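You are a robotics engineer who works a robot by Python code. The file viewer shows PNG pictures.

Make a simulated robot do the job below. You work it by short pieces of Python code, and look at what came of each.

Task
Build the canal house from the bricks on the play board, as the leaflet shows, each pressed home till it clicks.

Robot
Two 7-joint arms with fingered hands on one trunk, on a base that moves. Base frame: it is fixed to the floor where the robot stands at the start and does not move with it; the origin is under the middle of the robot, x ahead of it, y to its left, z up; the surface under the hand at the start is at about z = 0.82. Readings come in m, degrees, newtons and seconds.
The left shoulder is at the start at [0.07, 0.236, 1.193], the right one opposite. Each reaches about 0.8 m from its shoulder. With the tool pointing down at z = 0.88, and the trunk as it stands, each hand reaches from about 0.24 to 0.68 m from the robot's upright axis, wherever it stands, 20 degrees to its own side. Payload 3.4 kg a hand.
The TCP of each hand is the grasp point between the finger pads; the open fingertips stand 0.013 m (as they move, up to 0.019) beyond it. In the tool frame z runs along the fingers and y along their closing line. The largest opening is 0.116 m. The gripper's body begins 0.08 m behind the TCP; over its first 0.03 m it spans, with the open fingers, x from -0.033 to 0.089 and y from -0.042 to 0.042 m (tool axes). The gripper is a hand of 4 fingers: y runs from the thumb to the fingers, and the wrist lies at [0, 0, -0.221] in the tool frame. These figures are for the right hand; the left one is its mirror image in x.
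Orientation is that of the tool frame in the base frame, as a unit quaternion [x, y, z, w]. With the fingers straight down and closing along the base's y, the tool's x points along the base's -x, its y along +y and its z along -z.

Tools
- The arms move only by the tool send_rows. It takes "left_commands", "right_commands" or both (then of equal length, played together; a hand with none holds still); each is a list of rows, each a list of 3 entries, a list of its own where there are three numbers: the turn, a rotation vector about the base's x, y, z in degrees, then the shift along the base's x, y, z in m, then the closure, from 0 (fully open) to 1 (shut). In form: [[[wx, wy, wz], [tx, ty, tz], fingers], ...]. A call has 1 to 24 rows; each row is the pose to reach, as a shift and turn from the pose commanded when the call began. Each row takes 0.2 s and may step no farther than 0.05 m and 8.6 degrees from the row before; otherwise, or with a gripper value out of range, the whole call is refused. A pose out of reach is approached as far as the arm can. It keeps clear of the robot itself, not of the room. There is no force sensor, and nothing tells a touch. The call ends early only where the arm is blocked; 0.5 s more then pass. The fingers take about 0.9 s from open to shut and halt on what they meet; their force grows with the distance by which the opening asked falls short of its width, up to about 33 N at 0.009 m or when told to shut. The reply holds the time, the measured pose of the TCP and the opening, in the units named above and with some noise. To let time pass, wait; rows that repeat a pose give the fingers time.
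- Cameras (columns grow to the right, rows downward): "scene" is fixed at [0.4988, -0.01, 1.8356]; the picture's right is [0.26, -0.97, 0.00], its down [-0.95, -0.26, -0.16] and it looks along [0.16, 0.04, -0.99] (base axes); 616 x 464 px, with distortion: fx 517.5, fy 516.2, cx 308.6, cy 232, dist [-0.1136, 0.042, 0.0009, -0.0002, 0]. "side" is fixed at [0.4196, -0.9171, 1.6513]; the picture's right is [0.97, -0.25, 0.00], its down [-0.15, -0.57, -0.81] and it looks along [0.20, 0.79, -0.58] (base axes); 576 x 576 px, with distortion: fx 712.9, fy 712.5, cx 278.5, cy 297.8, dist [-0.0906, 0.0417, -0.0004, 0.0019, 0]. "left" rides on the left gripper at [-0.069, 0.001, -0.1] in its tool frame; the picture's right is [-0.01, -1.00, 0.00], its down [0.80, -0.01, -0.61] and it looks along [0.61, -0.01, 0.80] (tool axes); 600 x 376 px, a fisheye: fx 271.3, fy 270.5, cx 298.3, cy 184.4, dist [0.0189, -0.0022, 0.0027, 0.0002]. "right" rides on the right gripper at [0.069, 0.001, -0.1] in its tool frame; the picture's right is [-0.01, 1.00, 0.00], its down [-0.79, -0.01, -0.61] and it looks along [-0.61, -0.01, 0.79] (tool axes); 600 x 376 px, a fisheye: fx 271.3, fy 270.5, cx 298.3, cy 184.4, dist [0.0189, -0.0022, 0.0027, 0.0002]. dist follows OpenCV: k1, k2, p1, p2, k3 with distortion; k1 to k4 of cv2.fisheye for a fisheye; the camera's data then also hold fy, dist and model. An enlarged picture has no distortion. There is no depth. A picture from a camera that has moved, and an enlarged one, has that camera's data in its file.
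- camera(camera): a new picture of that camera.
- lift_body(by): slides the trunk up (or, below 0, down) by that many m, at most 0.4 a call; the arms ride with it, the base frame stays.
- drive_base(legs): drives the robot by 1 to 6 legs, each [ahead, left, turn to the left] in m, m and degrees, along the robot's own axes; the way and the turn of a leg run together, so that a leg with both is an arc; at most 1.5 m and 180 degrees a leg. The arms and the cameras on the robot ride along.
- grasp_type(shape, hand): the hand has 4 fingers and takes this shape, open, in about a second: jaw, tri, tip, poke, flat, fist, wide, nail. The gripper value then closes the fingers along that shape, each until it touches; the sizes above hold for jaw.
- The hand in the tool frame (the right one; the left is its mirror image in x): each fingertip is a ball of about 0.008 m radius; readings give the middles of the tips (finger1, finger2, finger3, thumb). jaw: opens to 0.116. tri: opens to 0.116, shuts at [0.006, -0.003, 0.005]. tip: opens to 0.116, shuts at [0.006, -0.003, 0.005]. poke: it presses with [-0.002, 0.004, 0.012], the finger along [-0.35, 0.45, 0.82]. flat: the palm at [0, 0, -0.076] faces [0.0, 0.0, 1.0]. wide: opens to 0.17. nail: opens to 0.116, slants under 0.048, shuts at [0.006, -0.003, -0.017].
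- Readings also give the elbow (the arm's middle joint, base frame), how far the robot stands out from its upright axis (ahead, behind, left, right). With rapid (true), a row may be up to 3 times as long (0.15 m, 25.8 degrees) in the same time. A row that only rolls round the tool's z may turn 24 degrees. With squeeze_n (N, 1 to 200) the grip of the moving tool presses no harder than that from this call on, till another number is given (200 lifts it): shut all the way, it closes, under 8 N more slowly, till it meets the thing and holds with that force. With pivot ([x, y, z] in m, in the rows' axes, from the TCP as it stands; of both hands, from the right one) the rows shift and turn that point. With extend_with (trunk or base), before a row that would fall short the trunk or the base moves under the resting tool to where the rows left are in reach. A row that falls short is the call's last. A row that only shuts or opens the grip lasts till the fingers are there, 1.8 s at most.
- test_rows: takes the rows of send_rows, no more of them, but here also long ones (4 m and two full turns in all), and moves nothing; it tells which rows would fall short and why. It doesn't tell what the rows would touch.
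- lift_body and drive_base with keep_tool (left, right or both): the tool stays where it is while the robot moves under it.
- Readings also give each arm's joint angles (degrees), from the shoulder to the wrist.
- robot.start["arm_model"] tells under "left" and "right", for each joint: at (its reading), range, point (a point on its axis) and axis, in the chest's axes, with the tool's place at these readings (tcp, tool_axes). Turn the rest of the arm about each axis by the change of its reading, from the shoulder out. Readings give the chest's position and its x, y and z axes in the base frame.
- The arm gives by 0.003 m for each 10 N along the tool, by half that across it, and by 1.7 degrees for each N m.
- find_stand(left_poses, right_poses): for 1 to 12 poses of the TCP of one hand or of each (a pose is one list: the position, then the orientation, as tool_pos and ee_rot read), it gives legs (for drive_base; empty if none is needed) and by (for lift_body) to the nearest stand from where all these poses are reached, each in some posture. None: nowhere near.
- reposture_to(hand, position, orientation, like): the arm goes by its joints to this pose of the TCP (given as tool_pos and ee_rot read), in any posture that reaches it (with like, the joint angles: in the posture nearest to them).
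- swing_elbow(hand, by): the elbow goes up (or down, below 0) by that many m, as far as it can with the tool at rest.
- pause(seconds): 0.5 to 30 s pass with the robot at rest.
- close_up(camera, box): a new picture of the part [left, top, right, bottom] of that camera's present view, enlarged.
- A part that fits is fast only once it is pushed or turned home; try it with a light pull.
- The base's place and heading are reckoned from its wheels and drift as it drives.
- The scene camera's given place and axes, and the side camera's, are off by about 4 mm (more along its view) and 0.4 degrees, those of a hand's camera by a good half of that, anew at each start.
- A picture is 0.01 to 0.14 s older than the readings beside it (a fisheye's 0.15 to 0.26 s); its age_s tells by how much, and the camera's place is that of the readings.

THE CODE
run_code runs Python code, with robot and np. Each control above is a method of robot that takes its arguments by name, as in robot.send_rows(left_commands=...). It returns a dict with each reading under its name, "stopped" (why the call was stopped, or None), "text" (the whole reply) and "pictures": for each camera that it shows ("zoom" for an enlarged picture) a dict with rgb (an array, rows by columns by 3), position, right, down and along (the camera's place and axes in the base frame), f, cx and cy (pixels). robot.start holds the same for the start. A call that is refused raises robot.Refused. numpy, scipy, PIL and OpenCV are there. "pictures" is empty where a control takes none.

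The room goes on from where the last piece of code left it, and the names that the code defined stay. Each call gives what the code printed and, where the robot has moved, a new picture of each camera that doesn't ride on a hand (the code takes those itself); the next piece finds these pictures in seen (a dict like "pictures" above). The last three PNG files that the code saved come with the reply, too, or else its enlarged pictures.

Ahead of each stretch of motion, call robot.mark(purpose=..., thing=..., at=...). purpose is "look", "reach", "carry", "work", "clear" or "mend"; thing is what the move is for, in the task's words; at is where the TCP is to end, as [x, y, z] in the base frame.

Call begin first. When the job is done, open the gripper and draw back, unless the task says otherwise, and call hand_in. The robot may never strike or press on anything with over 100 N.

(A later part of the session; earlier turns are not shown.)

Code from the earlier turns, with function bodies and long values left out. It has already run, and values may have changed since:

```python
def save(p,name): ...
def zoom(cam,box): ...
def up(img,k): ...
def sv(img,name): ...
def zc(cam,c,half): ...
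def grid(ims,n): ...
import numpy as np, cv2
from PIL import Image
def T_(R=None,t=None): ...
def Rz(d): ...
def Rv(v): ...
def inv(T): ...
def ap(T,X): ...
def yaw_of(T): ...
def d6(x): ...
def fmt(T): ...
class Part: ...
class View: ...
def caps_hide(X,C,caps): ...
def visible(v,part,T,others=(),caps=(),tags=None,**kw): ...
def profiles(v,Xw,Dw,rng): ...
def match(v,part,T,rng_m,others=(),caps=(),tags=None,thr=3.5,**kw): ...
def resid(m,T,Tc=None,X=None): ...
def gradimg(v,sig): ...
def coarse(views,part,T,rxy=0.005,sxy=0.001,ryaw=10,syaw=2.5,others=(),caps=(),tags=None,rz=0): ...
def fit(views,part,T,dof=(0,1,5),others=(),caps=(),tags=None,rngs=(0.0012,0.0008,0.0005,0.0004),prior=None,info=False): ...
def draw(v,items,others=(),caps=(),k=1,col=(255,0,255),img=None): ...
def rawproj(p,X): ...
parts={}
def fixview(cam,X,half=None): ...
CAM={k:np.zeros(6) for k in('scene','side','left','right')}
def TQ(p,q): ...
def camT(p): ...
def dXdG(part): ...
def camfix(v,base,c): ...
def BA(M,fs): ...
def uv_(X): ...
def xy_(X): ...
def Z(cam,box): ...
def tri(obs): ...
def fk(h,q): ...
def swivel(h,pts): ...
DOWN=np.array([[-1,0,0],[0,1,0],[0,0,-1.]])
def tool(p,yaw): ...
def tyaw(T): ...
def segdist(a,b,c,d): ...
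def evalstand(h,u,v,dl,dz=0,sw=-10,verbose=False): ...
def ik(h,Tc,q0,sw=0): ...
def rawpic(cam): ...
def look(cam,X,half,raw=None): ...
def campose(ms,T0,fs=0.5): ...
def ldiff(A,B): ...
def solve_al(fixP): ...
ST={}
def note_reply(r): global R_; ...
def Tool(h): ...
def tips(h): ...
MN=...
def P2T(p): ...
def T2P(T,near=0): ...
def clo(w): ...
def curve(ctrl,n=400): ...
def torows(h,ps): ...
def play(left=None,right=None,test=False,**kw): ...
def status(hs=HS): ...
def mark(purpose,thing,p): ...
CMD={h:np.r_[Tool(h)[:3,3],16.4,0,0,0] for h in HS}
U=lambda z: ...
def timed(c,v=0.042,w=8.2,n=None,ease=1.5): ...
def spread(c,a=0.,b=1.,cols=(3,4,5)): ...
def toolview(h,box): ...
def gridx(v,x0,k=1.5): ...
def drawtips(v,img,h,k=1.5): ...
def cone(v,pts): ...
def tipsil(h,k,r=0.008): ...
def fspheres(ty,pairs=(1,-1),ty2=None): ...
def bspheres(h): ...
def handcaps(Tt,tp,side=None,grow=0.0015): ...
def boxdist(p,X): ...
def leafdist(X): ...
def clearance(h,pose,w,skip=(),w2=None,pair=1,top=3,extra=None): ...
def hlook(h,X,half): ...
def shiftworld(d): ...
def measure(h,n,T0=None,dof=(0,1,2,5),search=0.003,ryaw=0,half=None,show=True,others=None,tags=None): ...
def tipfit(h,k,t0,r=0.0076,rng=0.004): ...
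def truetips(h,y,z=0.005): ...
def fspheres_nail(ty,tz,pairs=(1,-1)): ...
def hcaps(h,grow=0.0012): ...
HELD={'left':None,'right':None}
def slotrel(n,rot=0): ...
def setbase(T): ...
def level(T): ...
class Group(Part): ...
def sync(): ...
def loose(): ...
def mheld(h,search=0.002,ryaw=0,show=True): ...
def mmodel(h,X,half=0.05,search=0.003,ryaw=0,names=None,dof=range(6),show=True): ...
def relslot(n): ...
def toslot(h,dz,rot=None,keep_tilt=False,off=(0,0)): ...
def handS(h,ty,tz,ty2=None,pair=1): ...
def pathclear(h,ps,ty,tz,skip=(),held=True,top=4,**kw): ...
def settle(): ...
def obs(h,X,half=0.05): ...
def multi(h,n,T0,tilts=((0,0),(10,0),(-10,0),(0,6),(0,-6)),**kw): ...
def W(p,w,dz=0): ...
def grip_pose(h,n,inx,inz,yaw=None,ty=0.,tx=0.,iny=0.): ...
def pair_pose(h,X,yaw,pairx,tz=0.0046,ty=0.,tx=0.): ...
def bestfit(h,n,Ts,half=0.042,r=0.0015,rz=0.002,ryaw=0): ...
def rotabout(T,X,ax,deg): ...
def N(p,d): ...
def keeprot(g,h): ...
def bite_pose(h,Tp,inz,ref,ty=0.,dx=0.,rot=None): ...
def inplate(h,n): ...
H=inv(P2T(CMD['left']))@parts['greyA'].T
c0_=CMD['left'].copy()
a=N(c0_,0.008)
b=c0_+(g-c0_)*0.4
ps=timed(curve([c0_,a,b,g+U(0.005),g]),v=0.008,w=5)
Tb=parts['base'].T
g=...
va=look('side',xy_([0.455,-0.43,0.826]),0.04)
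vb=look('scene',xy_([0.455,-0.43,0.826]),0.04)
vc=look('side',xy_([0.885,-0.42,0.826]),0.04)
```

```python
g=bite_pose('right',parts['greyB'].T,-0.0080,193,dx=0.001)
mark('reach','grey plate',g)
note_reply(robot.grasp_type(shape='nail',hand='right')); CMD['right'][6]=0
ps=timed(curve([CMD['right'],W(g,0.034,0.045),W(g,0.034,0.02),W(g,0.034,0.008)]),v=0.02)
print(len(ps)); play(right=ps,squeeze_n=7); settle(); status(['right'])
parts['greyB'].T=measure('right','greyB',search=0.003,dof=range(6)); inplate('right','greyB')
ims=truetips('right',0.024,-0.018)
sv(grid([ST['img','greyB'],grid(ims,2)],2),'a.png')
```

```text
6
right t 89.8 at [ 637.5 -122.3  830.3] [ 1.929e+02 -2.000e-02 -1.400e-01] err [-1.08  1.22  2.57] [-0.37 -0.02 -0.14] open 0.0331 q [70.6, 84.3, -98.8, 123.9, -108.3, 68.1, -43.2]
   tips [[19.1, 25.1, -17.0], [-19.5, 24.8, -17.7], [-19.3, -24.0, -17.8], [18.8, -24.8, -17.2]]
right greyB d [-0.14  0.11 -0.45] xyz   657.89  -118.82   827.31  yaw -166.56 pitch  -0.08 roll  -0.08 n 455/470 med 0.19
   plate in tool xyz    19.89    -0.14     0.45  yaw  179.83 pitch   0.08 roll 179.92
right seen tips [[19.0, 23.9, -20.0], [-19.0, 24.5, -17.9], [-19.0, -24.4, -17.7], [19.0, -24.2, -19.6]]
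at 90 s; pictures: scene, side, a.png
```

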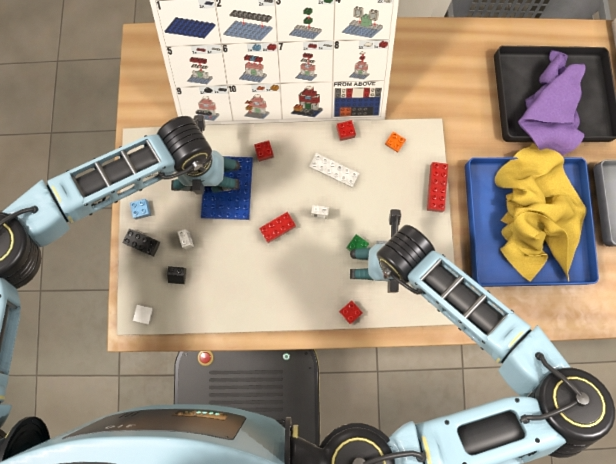

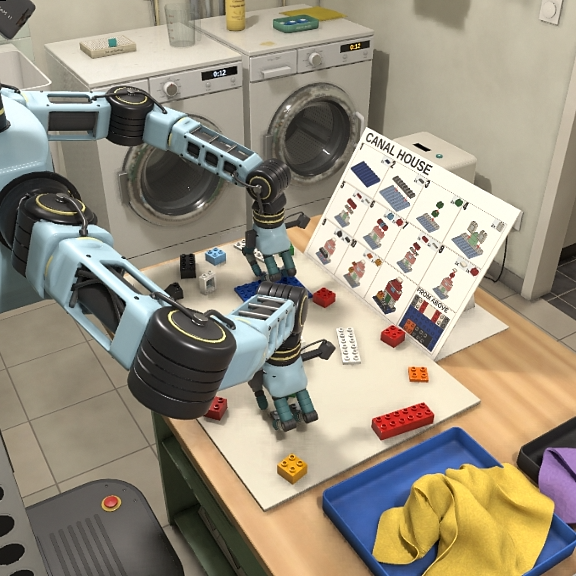

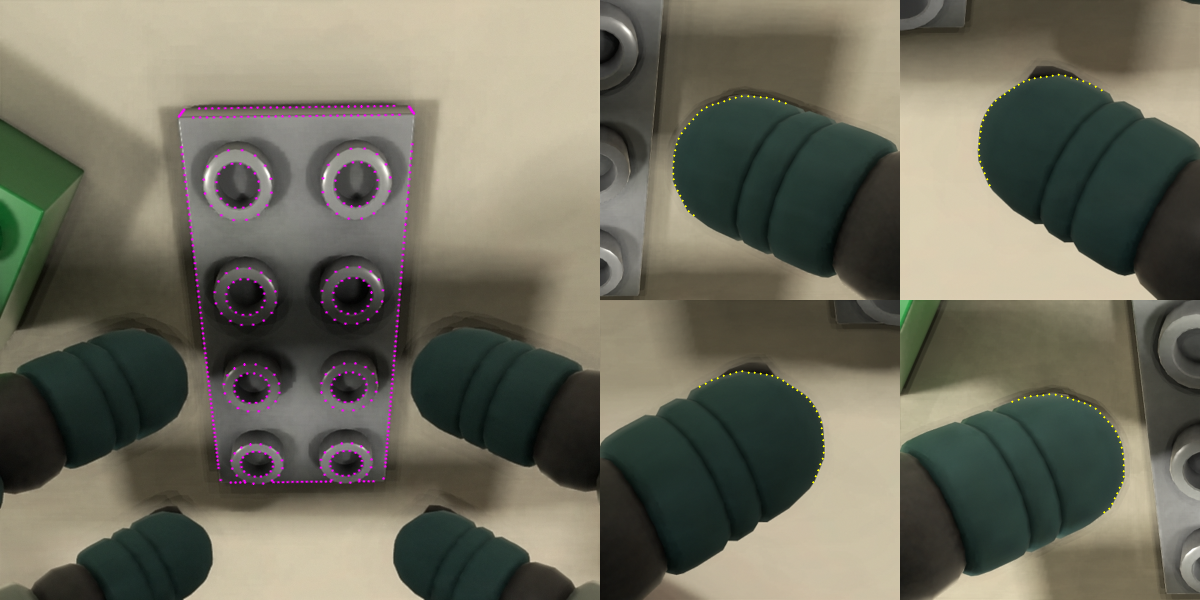

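```python
CAM['right'][:3]+=MN['right'][:3,:3].T@[0,0,0.0006]
parts['greyB'].T=level(measure('right','greyB',search=0.001))
g=bite_pose('right',parts['greyB'].T,-0.0084,193,dx=0.0005); g[6]=CMD['right'][6]
play(right=[g+U(0.005),g+U(0.0015),g,g,W(g,0.008)],squeeze_n=7); status(['right'])
def peek(h,n,y=0.017,Ts=None):
    bestfit(h,n,Ts or [parts[n].T],r=0.002,rz=0.002,half=max(0.03,0.0105*parts[n].nx)); H=inplate(h,n); sx=-1 if h=='left' else 1
    o=[tipfit(h,k,[sx*0.019,sy*y,-0.019]) for k,sy in((0,1),(3,-1))]; print('   seen near tips',[np.round(x[0]*1000,1).tolist() for x in o]); return H
peek('right','greyB'); im1=ST['img','greyB']
settle(); status(['right']); peek('right','greyB')
sv(grid([im1,ST['img','greyB']],2),'a.png')
```

```text
right greyB d [ 0.   -0.   -0.61] xyz   657.89  -118.82   826.70  yaw -166.54 pitch  -0.08 roll  -0.08 n 462/470 med 0.18
right t 91.5 at [ 639.4 -125.   821. ] [ 1.9334e+02  1.0000e-01 -1.7000e-01] err [ 0.46 -1.66  2.69] [-0.11  0.1  -0.17] open 0.0142 q [69.7, 83.8, -99.3, 122.8, -109.1, 66.6, -43.8]
   tips [[19.1, 13.4, -18.6], [-19.5, 12.2, -20.1], [-18.5, -11.3, -19.9], [19.1, -14.9, -20.1]]
greyB 299 {'n': 358, 'nvis': 364, 'med': 0.20349809146108297}
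   plate in tool xyz    19.84    -0.11    -6.57  yaw -179.70 pitch   0.24 roll -179.97
   seen near tips [[19.0, 16.8, -19.9], [19.0, -16.6, -19.5]]
right t 92.0 at [ 639.1 -124.8  821. ] [1.9346e+02 1.0000e-01 5.0000e-02] err [ 0.17 -1.46  2.69] [-0.    0.1   0.05] open 0.0094 q [69.6, 83.7, -99.3, 122.9, -109.2, 66.6, -43.7]
   tips [[18.6, 10.5, -19.9], [-18.3, 10.0, -21.7], [-19.0, -8.2, -21.1], [18.9, -10.6, -20.9]]
greyB 90 {'n': 196, 'nvis': 326, 'med': 0.6413495405182542}
   plate in tool xyz    20.04    -2.08   -10.30  yaw  178.67 pitch  -3.04 roll -178.56
   seen near tips [[19.0, 11.4, -21.3], [19.0, -16.1, -23.5]]
at 92 s; pictures: scene, side, a.png
```

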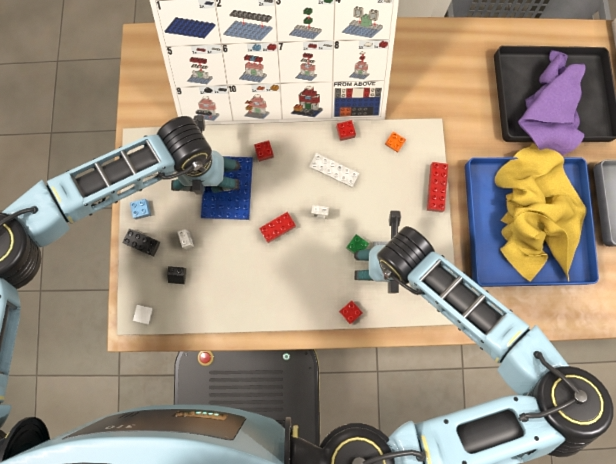

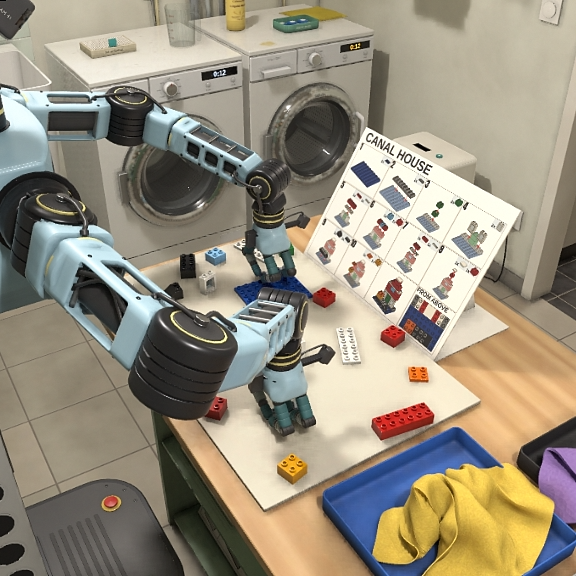

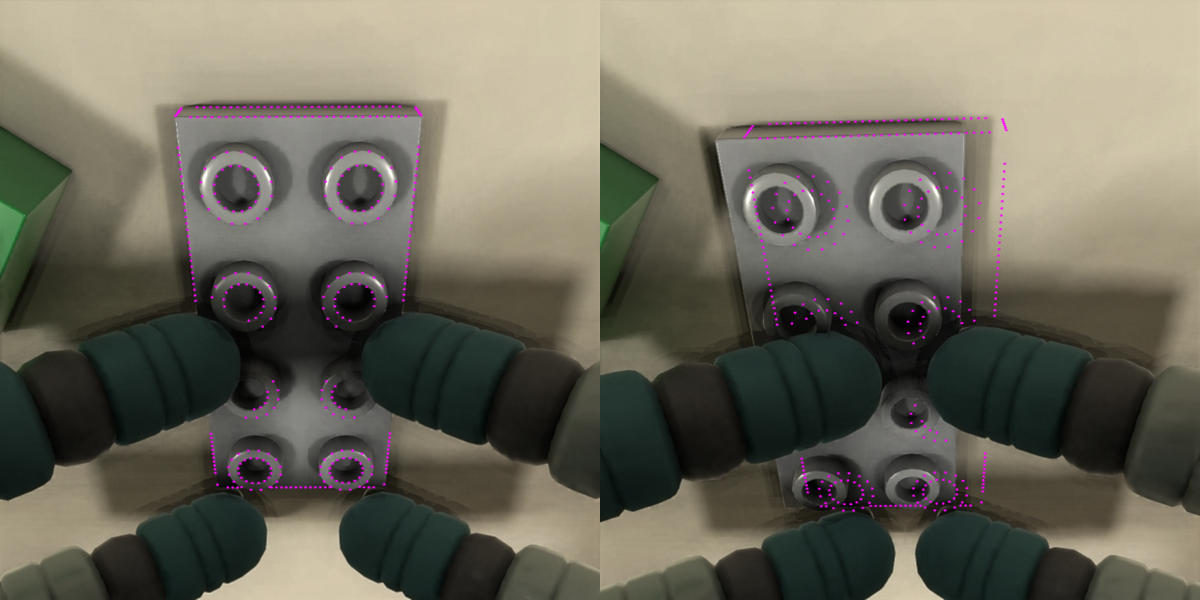

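```python
T0=level(P2T(CMD['right'])@T_(Rz(180)@DOWN@np.eye(3),[0.02,-0.006,-0.006])); T0[:3,:3]=Rz(-166.5+2)
bestfit('right','greyB',[T0],r=0.003,rz=0.002,ryaw=4.5); inplate('right','greyB')
T0=parts['greenB'].T.copy(); T0[2,3]=parts['greyB'].T[2,3]; parts['greenB'].T=measure('right','greenB',T0,search=0.003)
Tp=level(parts['greyB'].T)
for du,dv in((0,0),(0,0.008),(0,0.015),(0.01,0.01),(0.015,0.006)):
    g=bite_pose('right',Tp@T_(None,[du,dv,0]),-0.002,193,dx=-0.011); print(du,dv,np.round(g[:4],4),pathclear('right',g,0.0185,-0.018,skip=['greyB'],top=2))
sv(ST['img','greyB'],'a.png')
```

```text
greyB 266 {'n': 345, 'nvis': 352, 'med': 0.22682861020740053}
   plate in tool xyz    18.60    -6.97    -7.49  yaw  179.02 pitch   0.13 roll 179.75
right greenB d [-0.16  2.43  0.18] xyz   664.69   -60.24   825.96  yaw -111.29 pitch   0.00 roll   0.00 n 296/300 med 0.41
0 0 [ 6.476000e-01 -1.142000e-01  8.238000e-01  1.944335e+02] {'greenB': -0.3, 'yellow': 38.0}
0 0.008 [ 6.496000e-01 -1.220000e-01  8.238000e-01  1.944335e+02] {'greenB': 4.0, 'yellow': 33.0}
0 0.015 [ 6.514000e-01 -1.288000e-01  8.238000e-01  1.944335e+02] {'greenB': 6.9, 'yellow': 29.3}
0.01 0.01 [ 6.405000e-01 -1.264000e-01  8.238000e-01  1.944335e+02] {'greenB': 7.5, 'yellow': 27.2}
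0.015 0.006 [ 6.346000e-01 -1.238000e-01  8.238000e-01  1.944335e+02] {'greenB': 8.3, 'yellow': 28.4}
at 92 s; pictures: a.png
```

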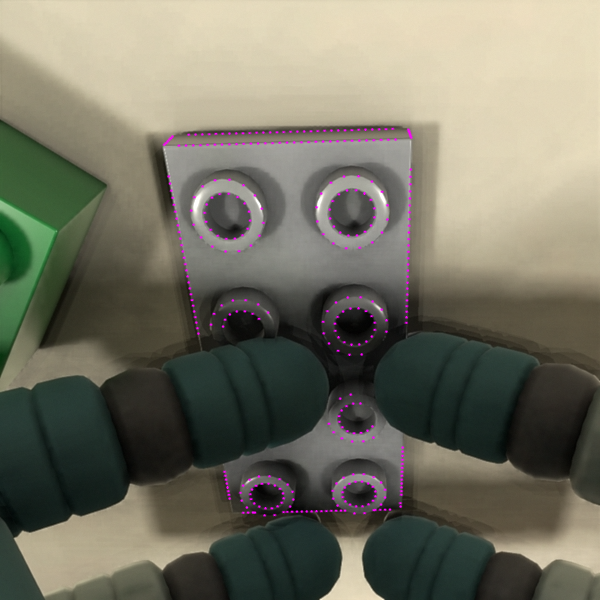

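```python
import inspect
ims=[]
for c in ('scene','side'):
    r=robot.camera(camera=c); ims.append(r['pictures'][c]['rgb'])
Image.fromarray(ims[0]).resize((1232,928),Image.LANCZOS).save('a.png')
Image.fromarray(ims[1]).resize((1152,1152),Image.LANCZOS).save('b.png')
l=robot.camera(camera='left')['pictures']['left']['rgb']; rr=robot.camera(camera='right')['pictures']['right']['rgb']
Image.fromarray(np.vstack([l,rr])).resize((1200,1504),Image.LANCZOS).save('c.png')
status()
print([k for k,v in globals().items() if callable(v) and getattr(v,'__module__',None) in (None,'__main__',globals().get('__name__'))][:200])
```

```text
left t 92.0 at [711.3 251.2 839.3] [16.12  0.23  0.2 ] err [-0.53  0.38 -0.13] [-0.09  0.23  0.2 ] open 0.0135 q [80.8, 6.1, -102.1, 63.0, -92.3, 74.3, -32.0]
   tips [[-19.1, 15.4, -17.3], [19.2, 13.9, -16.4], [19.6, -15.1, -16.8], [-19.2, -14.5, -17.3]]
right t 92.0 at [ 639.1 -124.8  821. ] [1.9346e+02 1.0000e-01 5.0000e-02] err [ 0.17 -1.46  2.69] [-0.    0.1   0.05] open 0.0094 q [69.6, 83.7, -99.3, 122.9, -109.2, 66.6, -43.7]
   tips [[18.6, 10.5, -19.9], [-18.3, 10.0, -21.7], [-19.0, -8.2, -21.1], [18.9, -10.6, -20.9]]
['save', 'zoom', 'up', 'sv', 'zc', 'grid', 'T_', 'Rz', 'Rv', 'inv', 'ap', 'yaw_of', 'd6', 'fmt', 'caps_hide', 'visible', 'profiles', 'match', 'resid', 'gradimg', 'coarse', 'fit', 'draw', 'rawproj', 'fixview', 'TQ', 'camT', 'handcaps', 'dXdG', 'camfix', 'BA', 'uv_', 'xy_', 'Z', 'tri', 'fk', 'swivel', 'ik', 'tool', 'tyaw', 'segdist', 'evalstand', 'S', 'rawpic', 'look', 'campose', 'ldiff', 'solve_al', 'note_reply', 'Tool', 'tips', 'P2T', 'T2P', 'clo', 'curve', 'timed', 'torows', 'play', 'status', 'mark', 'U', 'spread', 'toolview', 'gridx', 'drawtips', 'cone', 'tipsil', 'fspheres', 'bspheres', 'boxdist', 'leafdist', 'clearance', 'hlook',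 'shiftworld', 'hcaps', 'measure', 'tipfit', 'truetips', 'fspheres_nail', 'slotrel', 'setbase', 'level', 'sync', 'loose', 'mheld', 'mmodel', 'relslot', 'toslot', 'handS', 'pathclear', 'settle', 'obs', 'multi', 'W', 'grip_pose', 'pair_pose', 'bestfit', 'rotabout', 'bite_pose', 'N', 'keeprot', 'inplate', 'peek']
at 92 s; pictures: a.png, b.png, c.png
```

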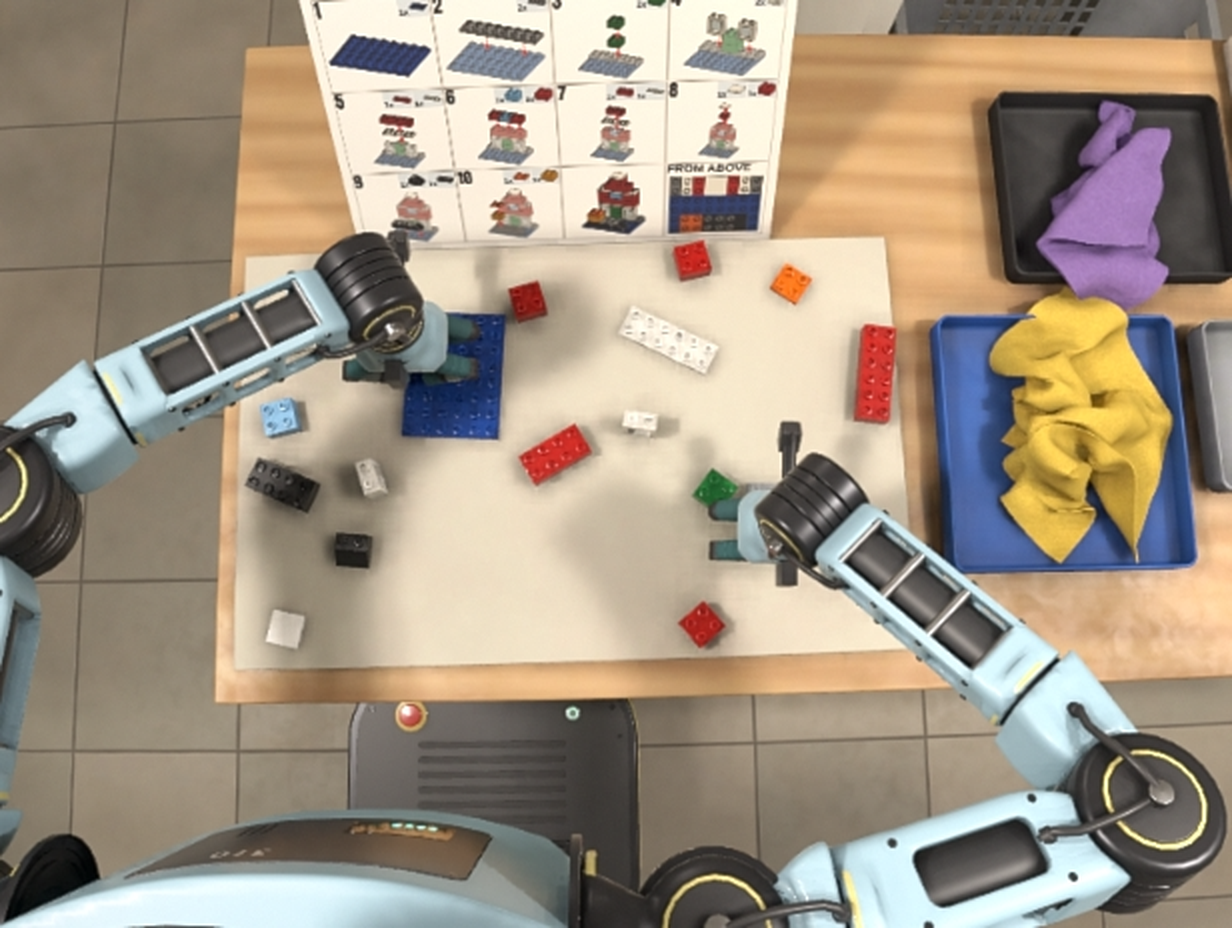

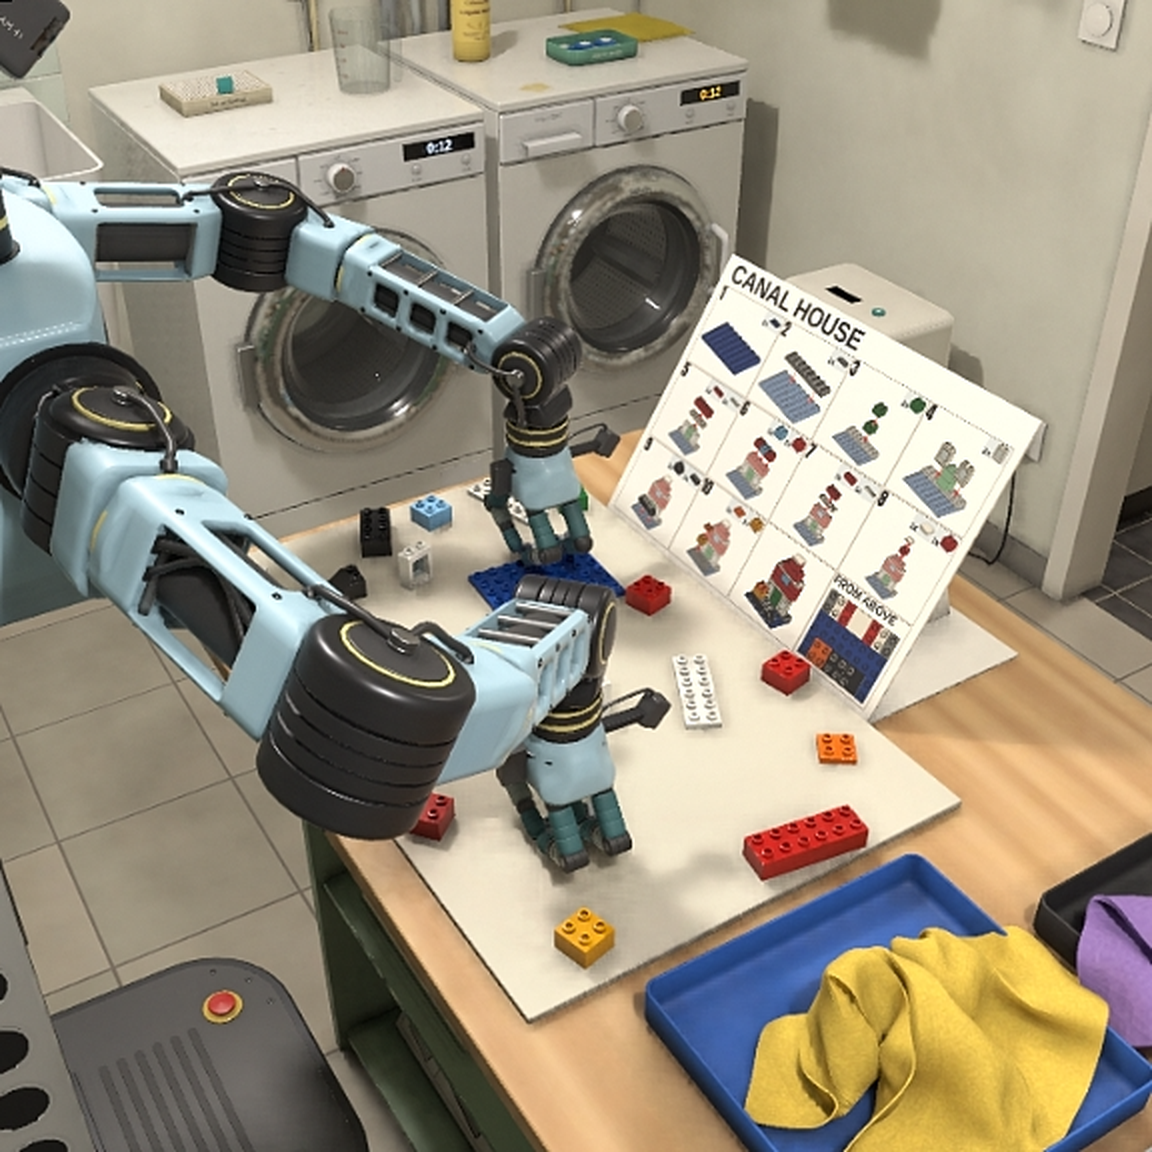

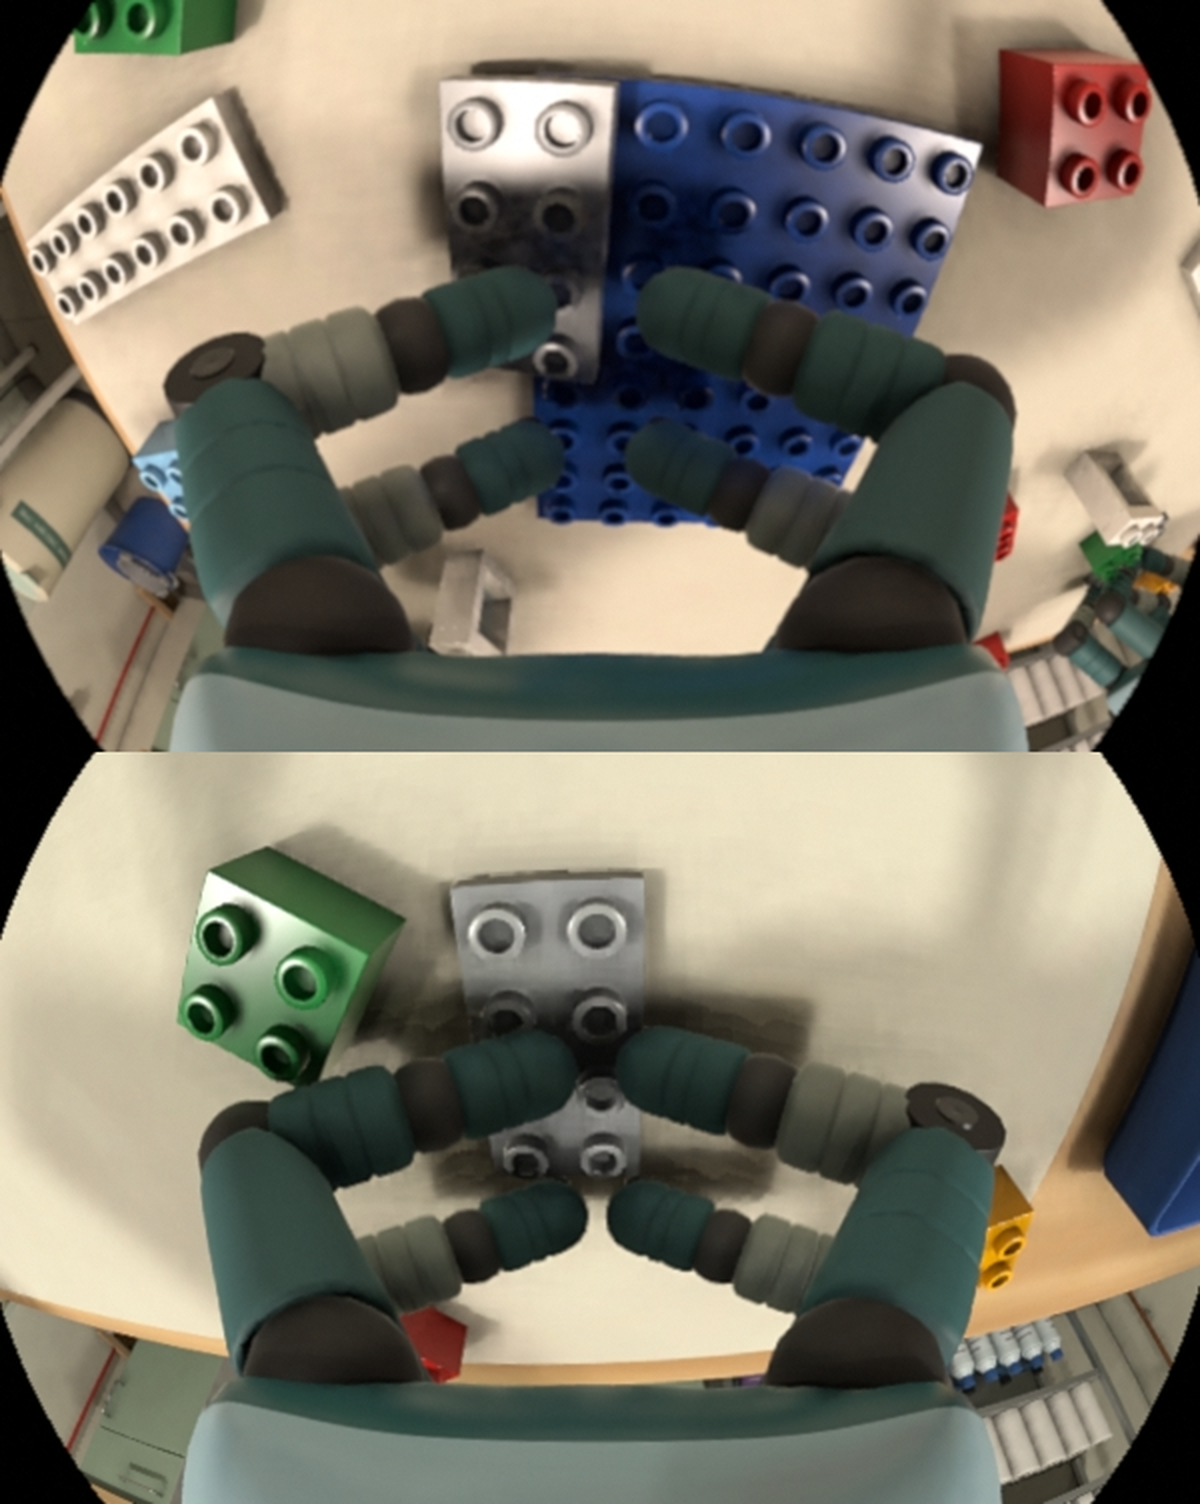

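```python
T=measure('right','greyB',dof=range(6),search=0.002,ryaw=2)
print('in actual tool',fmt(inv(Tool('right'))@T),'\nin cmd',fmt(inv(P2T(CMD['right']))@T))
try: print(truetips('right',0.010,-0.0205))
except Exception as e: print('err',e)
a=zoom('right',[220,100,380,240])['rgb']; b=zoom('side',[255,385,325,445])['rgb']
Image.fromarray(a).save('a.png'); Image.fromarray(b).save('b.png'); print(a.shape,b.shape)
print(fspheres_nail(0.015,-0.0173,(1,))[:20].round(4))
```

```text
right greyB d [ 0.01  0.   -0.  ] xyz   655.40  -112.25   825.78  yaw -165.56 pitch  -0.11 roll  -0.26 n 348/352 med 0.23
in actual tool xyz    18.79    -8.43    -4.78  yaw  179.02 pitch   0.20 roll 179.69 
in cmd xyz    18.61    -6.97    -7.49  yaw  179.02 pitch   0.11 roll 179.74
right seen tips [[19.0, 11.4, -21.4], [-19.0, 10.0, -20.2], [-19.0, -9.5, -20.3], [19.0, -10.5, -22.3]]
[array([[[158, 158, 152],
        [155, 155, 149],
        [156, 157, 150],
        ...,
        [196, 186, 158],
        [196, 187, 159],
        [197, 187, 160]],

       [[156, 156, 149],
        [155, 156, 149],
        [155, 156, 149],
        ...,
        [196, 185, 158],
        [197, 187, 160],
        [197, 187, 161]],

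       [[155, 156, 148],
        [155, 156, 149],
        [157, 158, 150],
        ...,
        [198, 188, 160],
        [198, 188, 161],
        [197, 188, 161]],

       ...,

       [[ 94,  92,  84],
        [ 95,  94,  85],
        [ 98,  97,  88],
        ...,
        [104,  94,  75],
        [103,  93,  73],
        [105,  94,  75]],

       [[ 95,  93,  84],
        [ 97,  95,  85],
        [ 99,  97,  87],
        ...,
        [103,  93,  74],
        [103,  93,  73],
        [105,  94,  75]],

       [[ 95,  94,  85],
        [ 97,  95,  85],
        [ 99,  96,  87],
        ...,
        [104,  96,  75],
        [105,  96,  76],
        [105,  95,  76]]], shape=(300, 300, 3), dtype=uint8), array([[[ 95,  96,  91],
        [ 92,  90,  87],
        [ 92,  91,  88],
        ...,
        [108, 101,  83],
        [110, 101,  84],
        [112, 105,  86]],

       [[ 96,  96,  91],
        [ 95,  95,  91],
        [ 94,  94,  91],
        ...,
        [112, 105,  87],
        [113, 105,  87],
        [114, 107,  88]],

       [[ 96,  96,  91],
        [ 95,  94,  90],
        [ 94,  94,  90],
        ...,
        [116, 107,  89],
        [115, 107,  88],
        [116, 108,  89]],

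       ...,

       [[207, 196, 169],
        [209, 198, 170],
        [207, 197, 170],
        ...,
        [207, 196, 170],
        [208, 197, 170],
        [208, 198, 170]],

       [[207, 196, 170],
        [208, 197, 170],
        [208, 197, 170],
        ...,
        [208, 196, 169],
        [208, 196, 169],
        [208, 197, 170]],

       [[210, 200, 172],
        [210, 200, 173],
        [209, 199, 171],
        ...,
        [209, 197, 171],
        [209, 197, 170],
        [209, 198, 171]]], shape=(300, 300, 3), dtype=uint8), array([[[ 91,  85,  67],
        [ 88,  81,  63],
        [ 85,  79,  62],
        ...,
        [ 93,  93,  90],
        [ 99,  98,  94],
        [105, 105, 101]],

       [[ 88,  82,  64],
        [ 87,  80,  62],
        [ 84,  78,  62],
        ...,
        [ 96,  95,  91],
        [ 98,  98,  93],
        [105, 104, 101]],

       [[ 89,  83,  65],
        [ 87,  81,  63],
        [ 85,  79,  61],
        ...,
        [ 96,  94,  90],
        [ 98,  96,  93],
        [105, 104, 101]],

       ...,

       [[210, 194, 168],
        [207, 193, 167],
        [208, 193, 168],
        ...,
        [223, 209, 181],
        [222, 209, 181],
        [222, 209, 181]],

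       [[211, 197, 170],
        [209, 194, 168],
        [209, 194, 169],
        ...,
        [222, 209, 180],
        [222, 209, 182],
        [222, 209, 181]],

       [[216, 199, 173],
        [213, 198, 172],
        [212, 196, 171],
        ...,
        [222, 209, 182],
        [222, 208, 181],
        [223, 209, 182]]], shape=(300, 300, 3), dtype=uint8), array([[[161, 153, 125],
        [160, 153, 124],
        [163, 156, 127],
        ...,
        [156, 157, 150],
        [156, 156, 150],
        [160, 159, 153]],

       [[162, 155, 126],
        [159, 151, 123],
        [161, 153, 124],
        ...,
        [156, 156, 151],
        [157, 156, 151],
        [160, 159, 154]],

       [[163, 156, 127],
        [160, 152, 124],
        [161, 153, 125],
        ...,
        [157, 156, 151],
        [157, 157, 151],
        [159, 158, 153]],

       ...,

       [[117, 109,  85],
        [115, 107,  83],
        [114, 105,  81],
        ...,
        [ 89,  87,  81],
        [ 95,  94,  89],
        [ 99,  98,  93]],

       [[118, 108,  85],
        [115, 106,  82],
        [116, 106,  82],
        ...,
        [ 96,  93,  86],
        [ 95,  94,  89],
        [ 98,  97,  92]],

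       [[117, 108,  84],
        [116, 106,  82],
        [115, 105,  82],
        ...,
        [ 93,  91,  83],
        [ 91,  91,  85],
        [ 94,  93,  87]]], shape=(300, 300, 3), dtype=uint8)]
(600, 600, 3) (576, 576, 3)
[[ 0.019   0.015  -0.0173  0.008 ]
 [ 0.019   0.0185 -0.0199  0.0081]
 [ 0.019   0.022  -0.0224  0.0082]
 [ 0.019   0.0255 -0.025   0.0083]
 [ 0.019   0.029  -0.0276  0.0084]
 [ 0.019   0.0325 -0.0301  0.0085]
 [ 0.019   0.0366 -0.0331  0.0088]
 [ 0.019   0.0406 -0.036   0.009 ]
 [ 0.019   0.0446 -0.039   0.0093]
 [ 0.019   0.0487 -0.0419  0.0095]
 [ 0.019   0.0527 -0.0449  0.0098]
 [ 0.019   0.0567 -0.0478  0.01  ]
 [ 0.019   0.0529 -0.053   0.0101]
 [ 0.019   0.0491 -0.0581  0.0103]
 [ 0.019   0.0453 -0.0633  0.0104]
 [ 0.019   0.0415 -0.0685  0.0106]
 [ 0.019   0.0376 -0.0737  0.0107]
 [ 0.019   0.0338 -0.0788  0.0109]
 [ 0.019  -0.015  -0.0173  0.008 ]
 [ 0.019  -0.0185 -0.0199  0.0081]]
at 92 s; pictures: a.png, b.png
```

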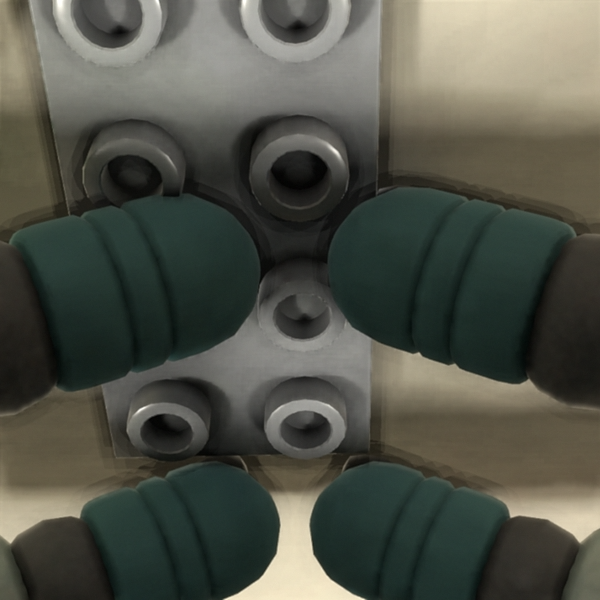

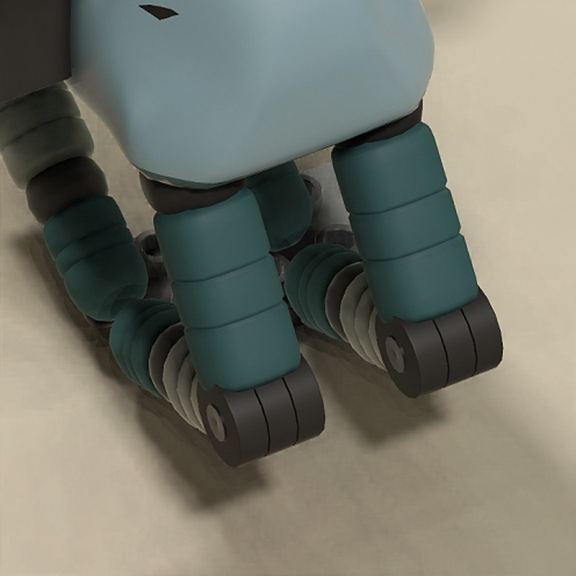

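```python
h='right'; c=CMD[h].copy()
eu=np.r_[xy_(np.array([[1.0,0]]))[0][:2],0] if False else Rz(15)@[1,0,0]; ev=Rz(15)@[0,1,0]
d=-0.004*eu-0.015*ev
p1=c.copy(); p1[2]+=0.002
p2=p1.copy(); p2[:3]+=d
Tp=parts['greyB'].T.copy(); Tp[:3,3]+=d; Tp[2,3]=0.8283; Tp=level(Tp)
parts['greyB'].T=Tp
g=grip_pose(h,'greyB',0.008,0.0075,yaw=194.4); print(np.round(g,4))
g=W(g,0.021)
p3=p2.copy(); p3[2]=g[2]+0.001
rows=np.vstack([[p1],timed(curve([p1,p2]),n=4),[p3],timed(curve([p3,g]),n=3)])
print(np.round(rows,4)); print(pathclear(h,rows[5:],0.018,-0.017,skip=['greyB']))
gb=g.copy(); gb[2]-=0.0095; print('at bite',pathclear(h,[gb],0.019,-0.017,skip=['greyB']))
```

```text
[ 6.477000e-01 -1.298000e-01  8.358000e-01  1.944335e+02  0.000000e+00
  0.000000e+00  9.310000e-01]
[[ 6.389000e-01 -1.234000e-01  8.203000e-01  1.934562e+02  0.000000e+00
   0.000000e+00  9.310000e-01]
 [ 6.389000e-01 -1.254000e-01  8.203000e-01  1.934562e+02  0.000000e+00
   0.000000e+00  9.310000e-01]
 [ 6.389000e-01 -1.312000e-01  8.203000e-01  1.934562e+02  0.000000e+00
   0.000000e+00  9.310000e-01]
 [ 6.389000e-01 -1.368000e-01  8.203000e-01  1.934562e+02  0.000000e+00
   0.000000e+00  9.310000e-01]
 [ 6.389000e-01 -1.389000e-01  8.203000e-01  1.934562e+02  0.000000e+00
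   0.000000e+00  9.310000e-01]
 [ 6.389000e-01 -1.389000e-01  8.368000e-01  1.934562e+02  0.000000e+00
   0.000000e+00  9.310000e-01]
 [ 6.409000e-01 -1.368000e-01  8.366000e-01  1.936750e+02  0.000000e+00
   0.000000e+00  9.059000e-01]
 [ 6.457000e-01 -1.318000e-01  8.360000e-01  1.942180e+02  0.000000e+00
   0.000000e+00  8.437000e-01]
 [ 6.477000e-01 -1.298000e-01  8.358000e-01  1.944335e+02  0.000000e+00
   0.000000e+00  8.190000e-01]]
{'greenB': 17.0, 'yellow': 29.3, 'redC': 52.1, 'winB': 84.1}
at bite {'greenB': 10.3, 'yellow': 28.9, 'redC': 52.4, 'winB': 82.4}
at 92 s; pictures: none, as the robot has not moved
```

```python
mark('reach','grey 2x4 plate',g)
pa=p2.copy(); pa[2]+=0.008; pb=p2.copy(); pb[2]=g[2]
rows=np.vstack([[p1],timed(curve([p1,p2]),n=4),[pa],timed(curve([pa,pb,g]),n=3)])
r=play(right=rows,squeeze_n=7); settle(); status(['right'])
T=measure(h,'greyB',dof=(0,1,2,5),search=0.008,ryaw=8); T=measure(h,'greyB',T,dof=range(6),search=0)
print('in tool',fmt(inv(P2T(CMD[h]))@T))
sv(grid([ST['img','greyB'],zoom('right',[180,60,420,260])['rgb']],2),'a.png')
```

```text
right t 95.1 at [ 649.  -130.6  836.3] [ 1.9448e+02 -9.0000e-02 -2.7000e-01] err [ 1.36 -0.8   0.52] [ 0.05 -0.09 -0.27] open 0.021 q [70.7, 84.8, -97.0, 122.3, -106.2, 68.9, -47.5]
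   tips [[18.6, 18.2, -17.1], [-19.2, 18.8, -17.0], [-20.2, -17.6, -16.4], [19.3, -19.8, -16.1]]
right greyB d [ 8.55 -1.41  4.37] xyz   663.97  -129.19   832.67  yaw -170.62 pitch   0.00 roll   0.00 n 83/418 med 0.47
right greyB d [ 2.75 -0.08  4.13] xyz   666.72  -129.27   836.80  yaw -170.88 pitch   2.75 roll   2.06 n 91/414 med 0.41
in tool xyz    18.58     4.26    -1.00  yaw -174.68 pitch  -2.75 roll -177.94
at 95 s; pictures: scene, side, a.png
```

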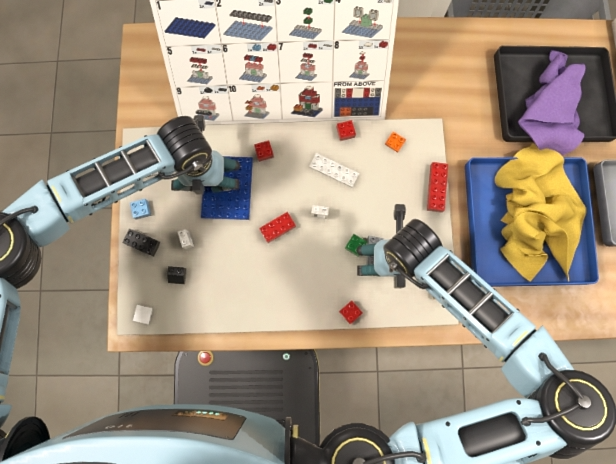

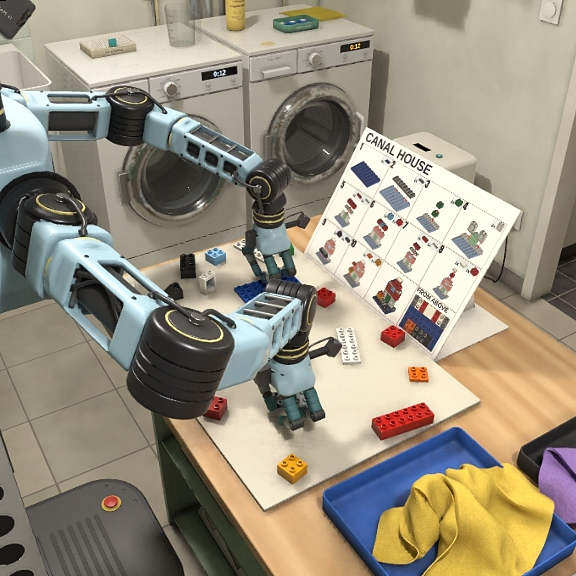

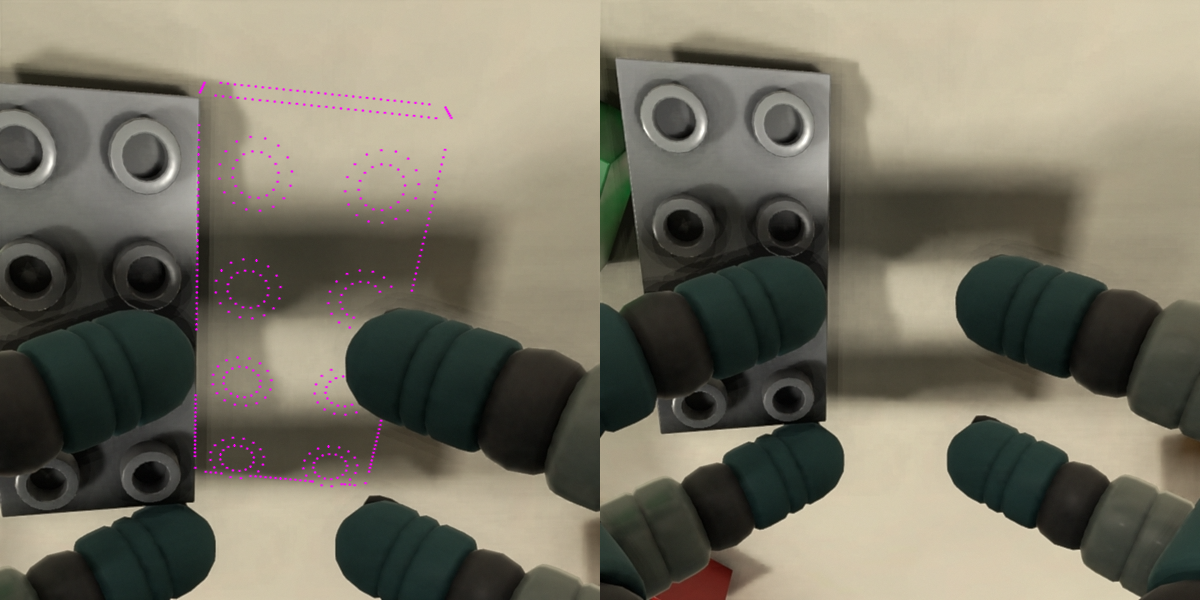

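```python
Tc=P2T(CMD[h])
Ts=[]
for y in(-0.022,-0.026,-0.030):
  for x in (0.010,0.014,0.018):
    T0=Tp.copy(); T0[:3,3]=ap(Tc,[x,y,0.0075]); Ts.append(T0)
T=bestfit(h,'greyB',Ts,ryaw=4); print(T if T is None else fmt(T))
print('in tool',fmt(inv(Tc)@parts['greyB'].T))
print('greenB before',fmt(parts['greenB'].T))
T2=measure(h,'greenB',dof=(0,1,2,5),search=0.008,ryaw=15)
sv(grid([ST['img','greyB'],ST['img','greenB']],2),'a.png'); Image.fromarray(ST[h,'raw']['rgb']).resize((1200,752),Image.LANCZOS).save('b.png')
```

```text
greyB 119 {'n': 245, 'nvis': 343, 'med': 0.6214349039626033}
xyz   658.57   -97.28   828.33  yaw -170.54 pitch  -0.83 roll  -4.84
in tool xyz    18.66   -28.74     7.47  yaw -175.03 pitch   0.83 roll 175.16
greenB before xyz   664.69   -60.24   825.96  yaw -111.29 pitch   0.00 roll   0.00
right greenB d [-0.14  1.19  1.97] xyz   664.55   -59.05   827.93  yaw -106.96 pitch   0.00 roll   0.00 n 287/303 med 0.38
at 95 s; pictures: a.png, b.png
```

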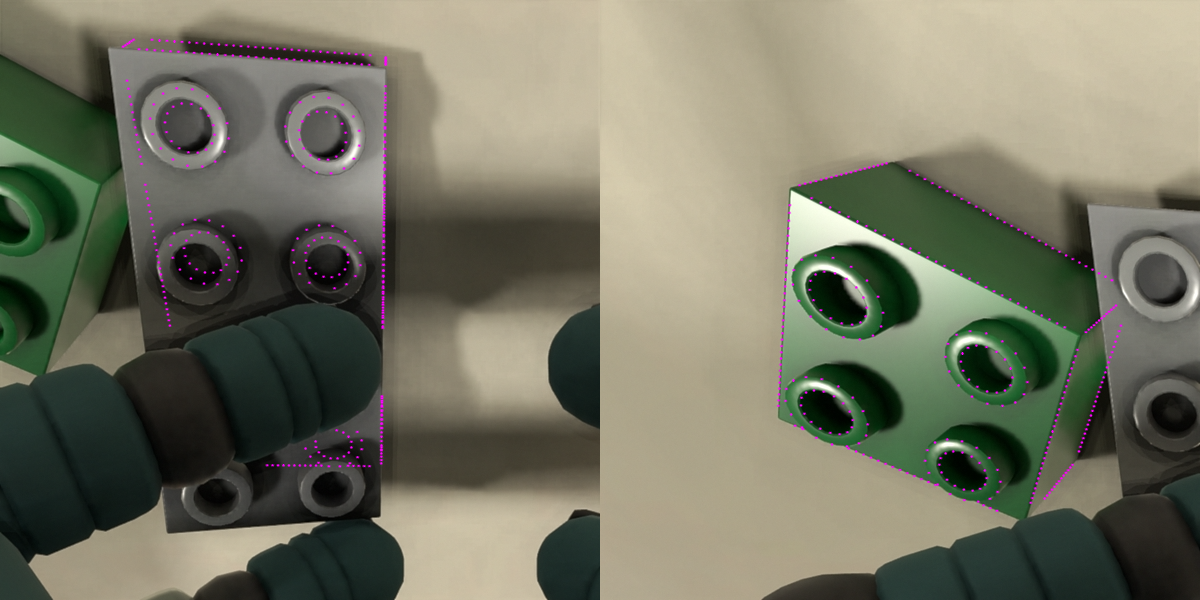

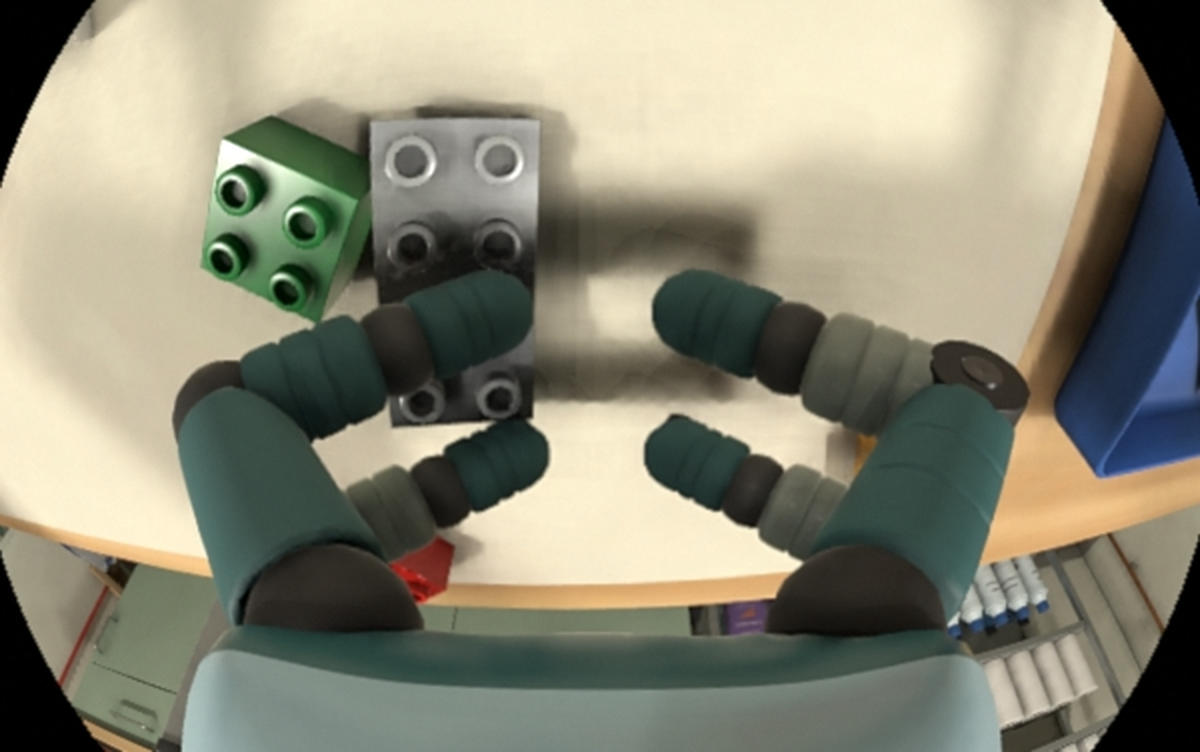

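```python
Ts=[]
for z in(0.001,-0.002,-0.005):
 for y in(-0.022,-0.026):
  for x in (0.016,0.020):
    T0=Tp.copy(); T0[:3,3]=ap(Tc,[x,y,z]); Ts.append(T0)
T=bestfit(h,'greyB',Ts,ryaw=2); print(fmt(T))
print('in tool',fmt(inv(Tc)@parts['greyB'].T))
sv(grid([ST['img','greyB'],cv2.resize(zoom('side',[250,375,330,445])['rgb'],(600,600))],2),'a.png')
```

```text
greyB 148 {'n': 284, 'nvis': 377, 'med': 0.47502972734068144}
xyz   662.56   -99.39   838.90  yaw -170.10 pitch   0.51 roll  -3.78
in tool xyz    22.00   -25.71    -3.10  yaw -175.47 pitch  -0.51 roll 176.22
at 95 s; pictures: a.png
```

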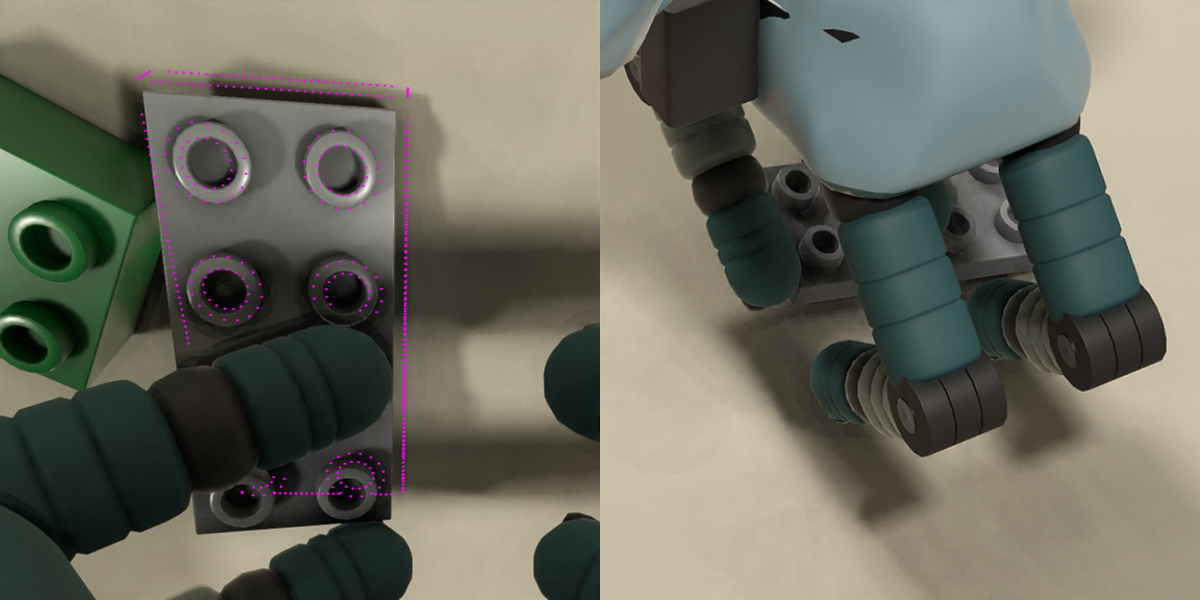

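```python
v=hlook(h,np.array([0.660,-0.099,0.838]),0.045); Image.fromarray(cv2.resize(v.rgb,None,fx=2,fy=2,interpolation=cv2.INTER_CUBIC)).save('a.png'); print([k for k in dir(v) if not k.startswith('_')], v.rgb.shape); VV=v
```

```text
['T', 'Tn', 'cam', 'cx', 'cy', 'f', 'img', 'mask', 'onz', 'proj', 'ray', 'rgb', 'scale'] (600, 600, 3)
at 95 s; pictures: a.png
```

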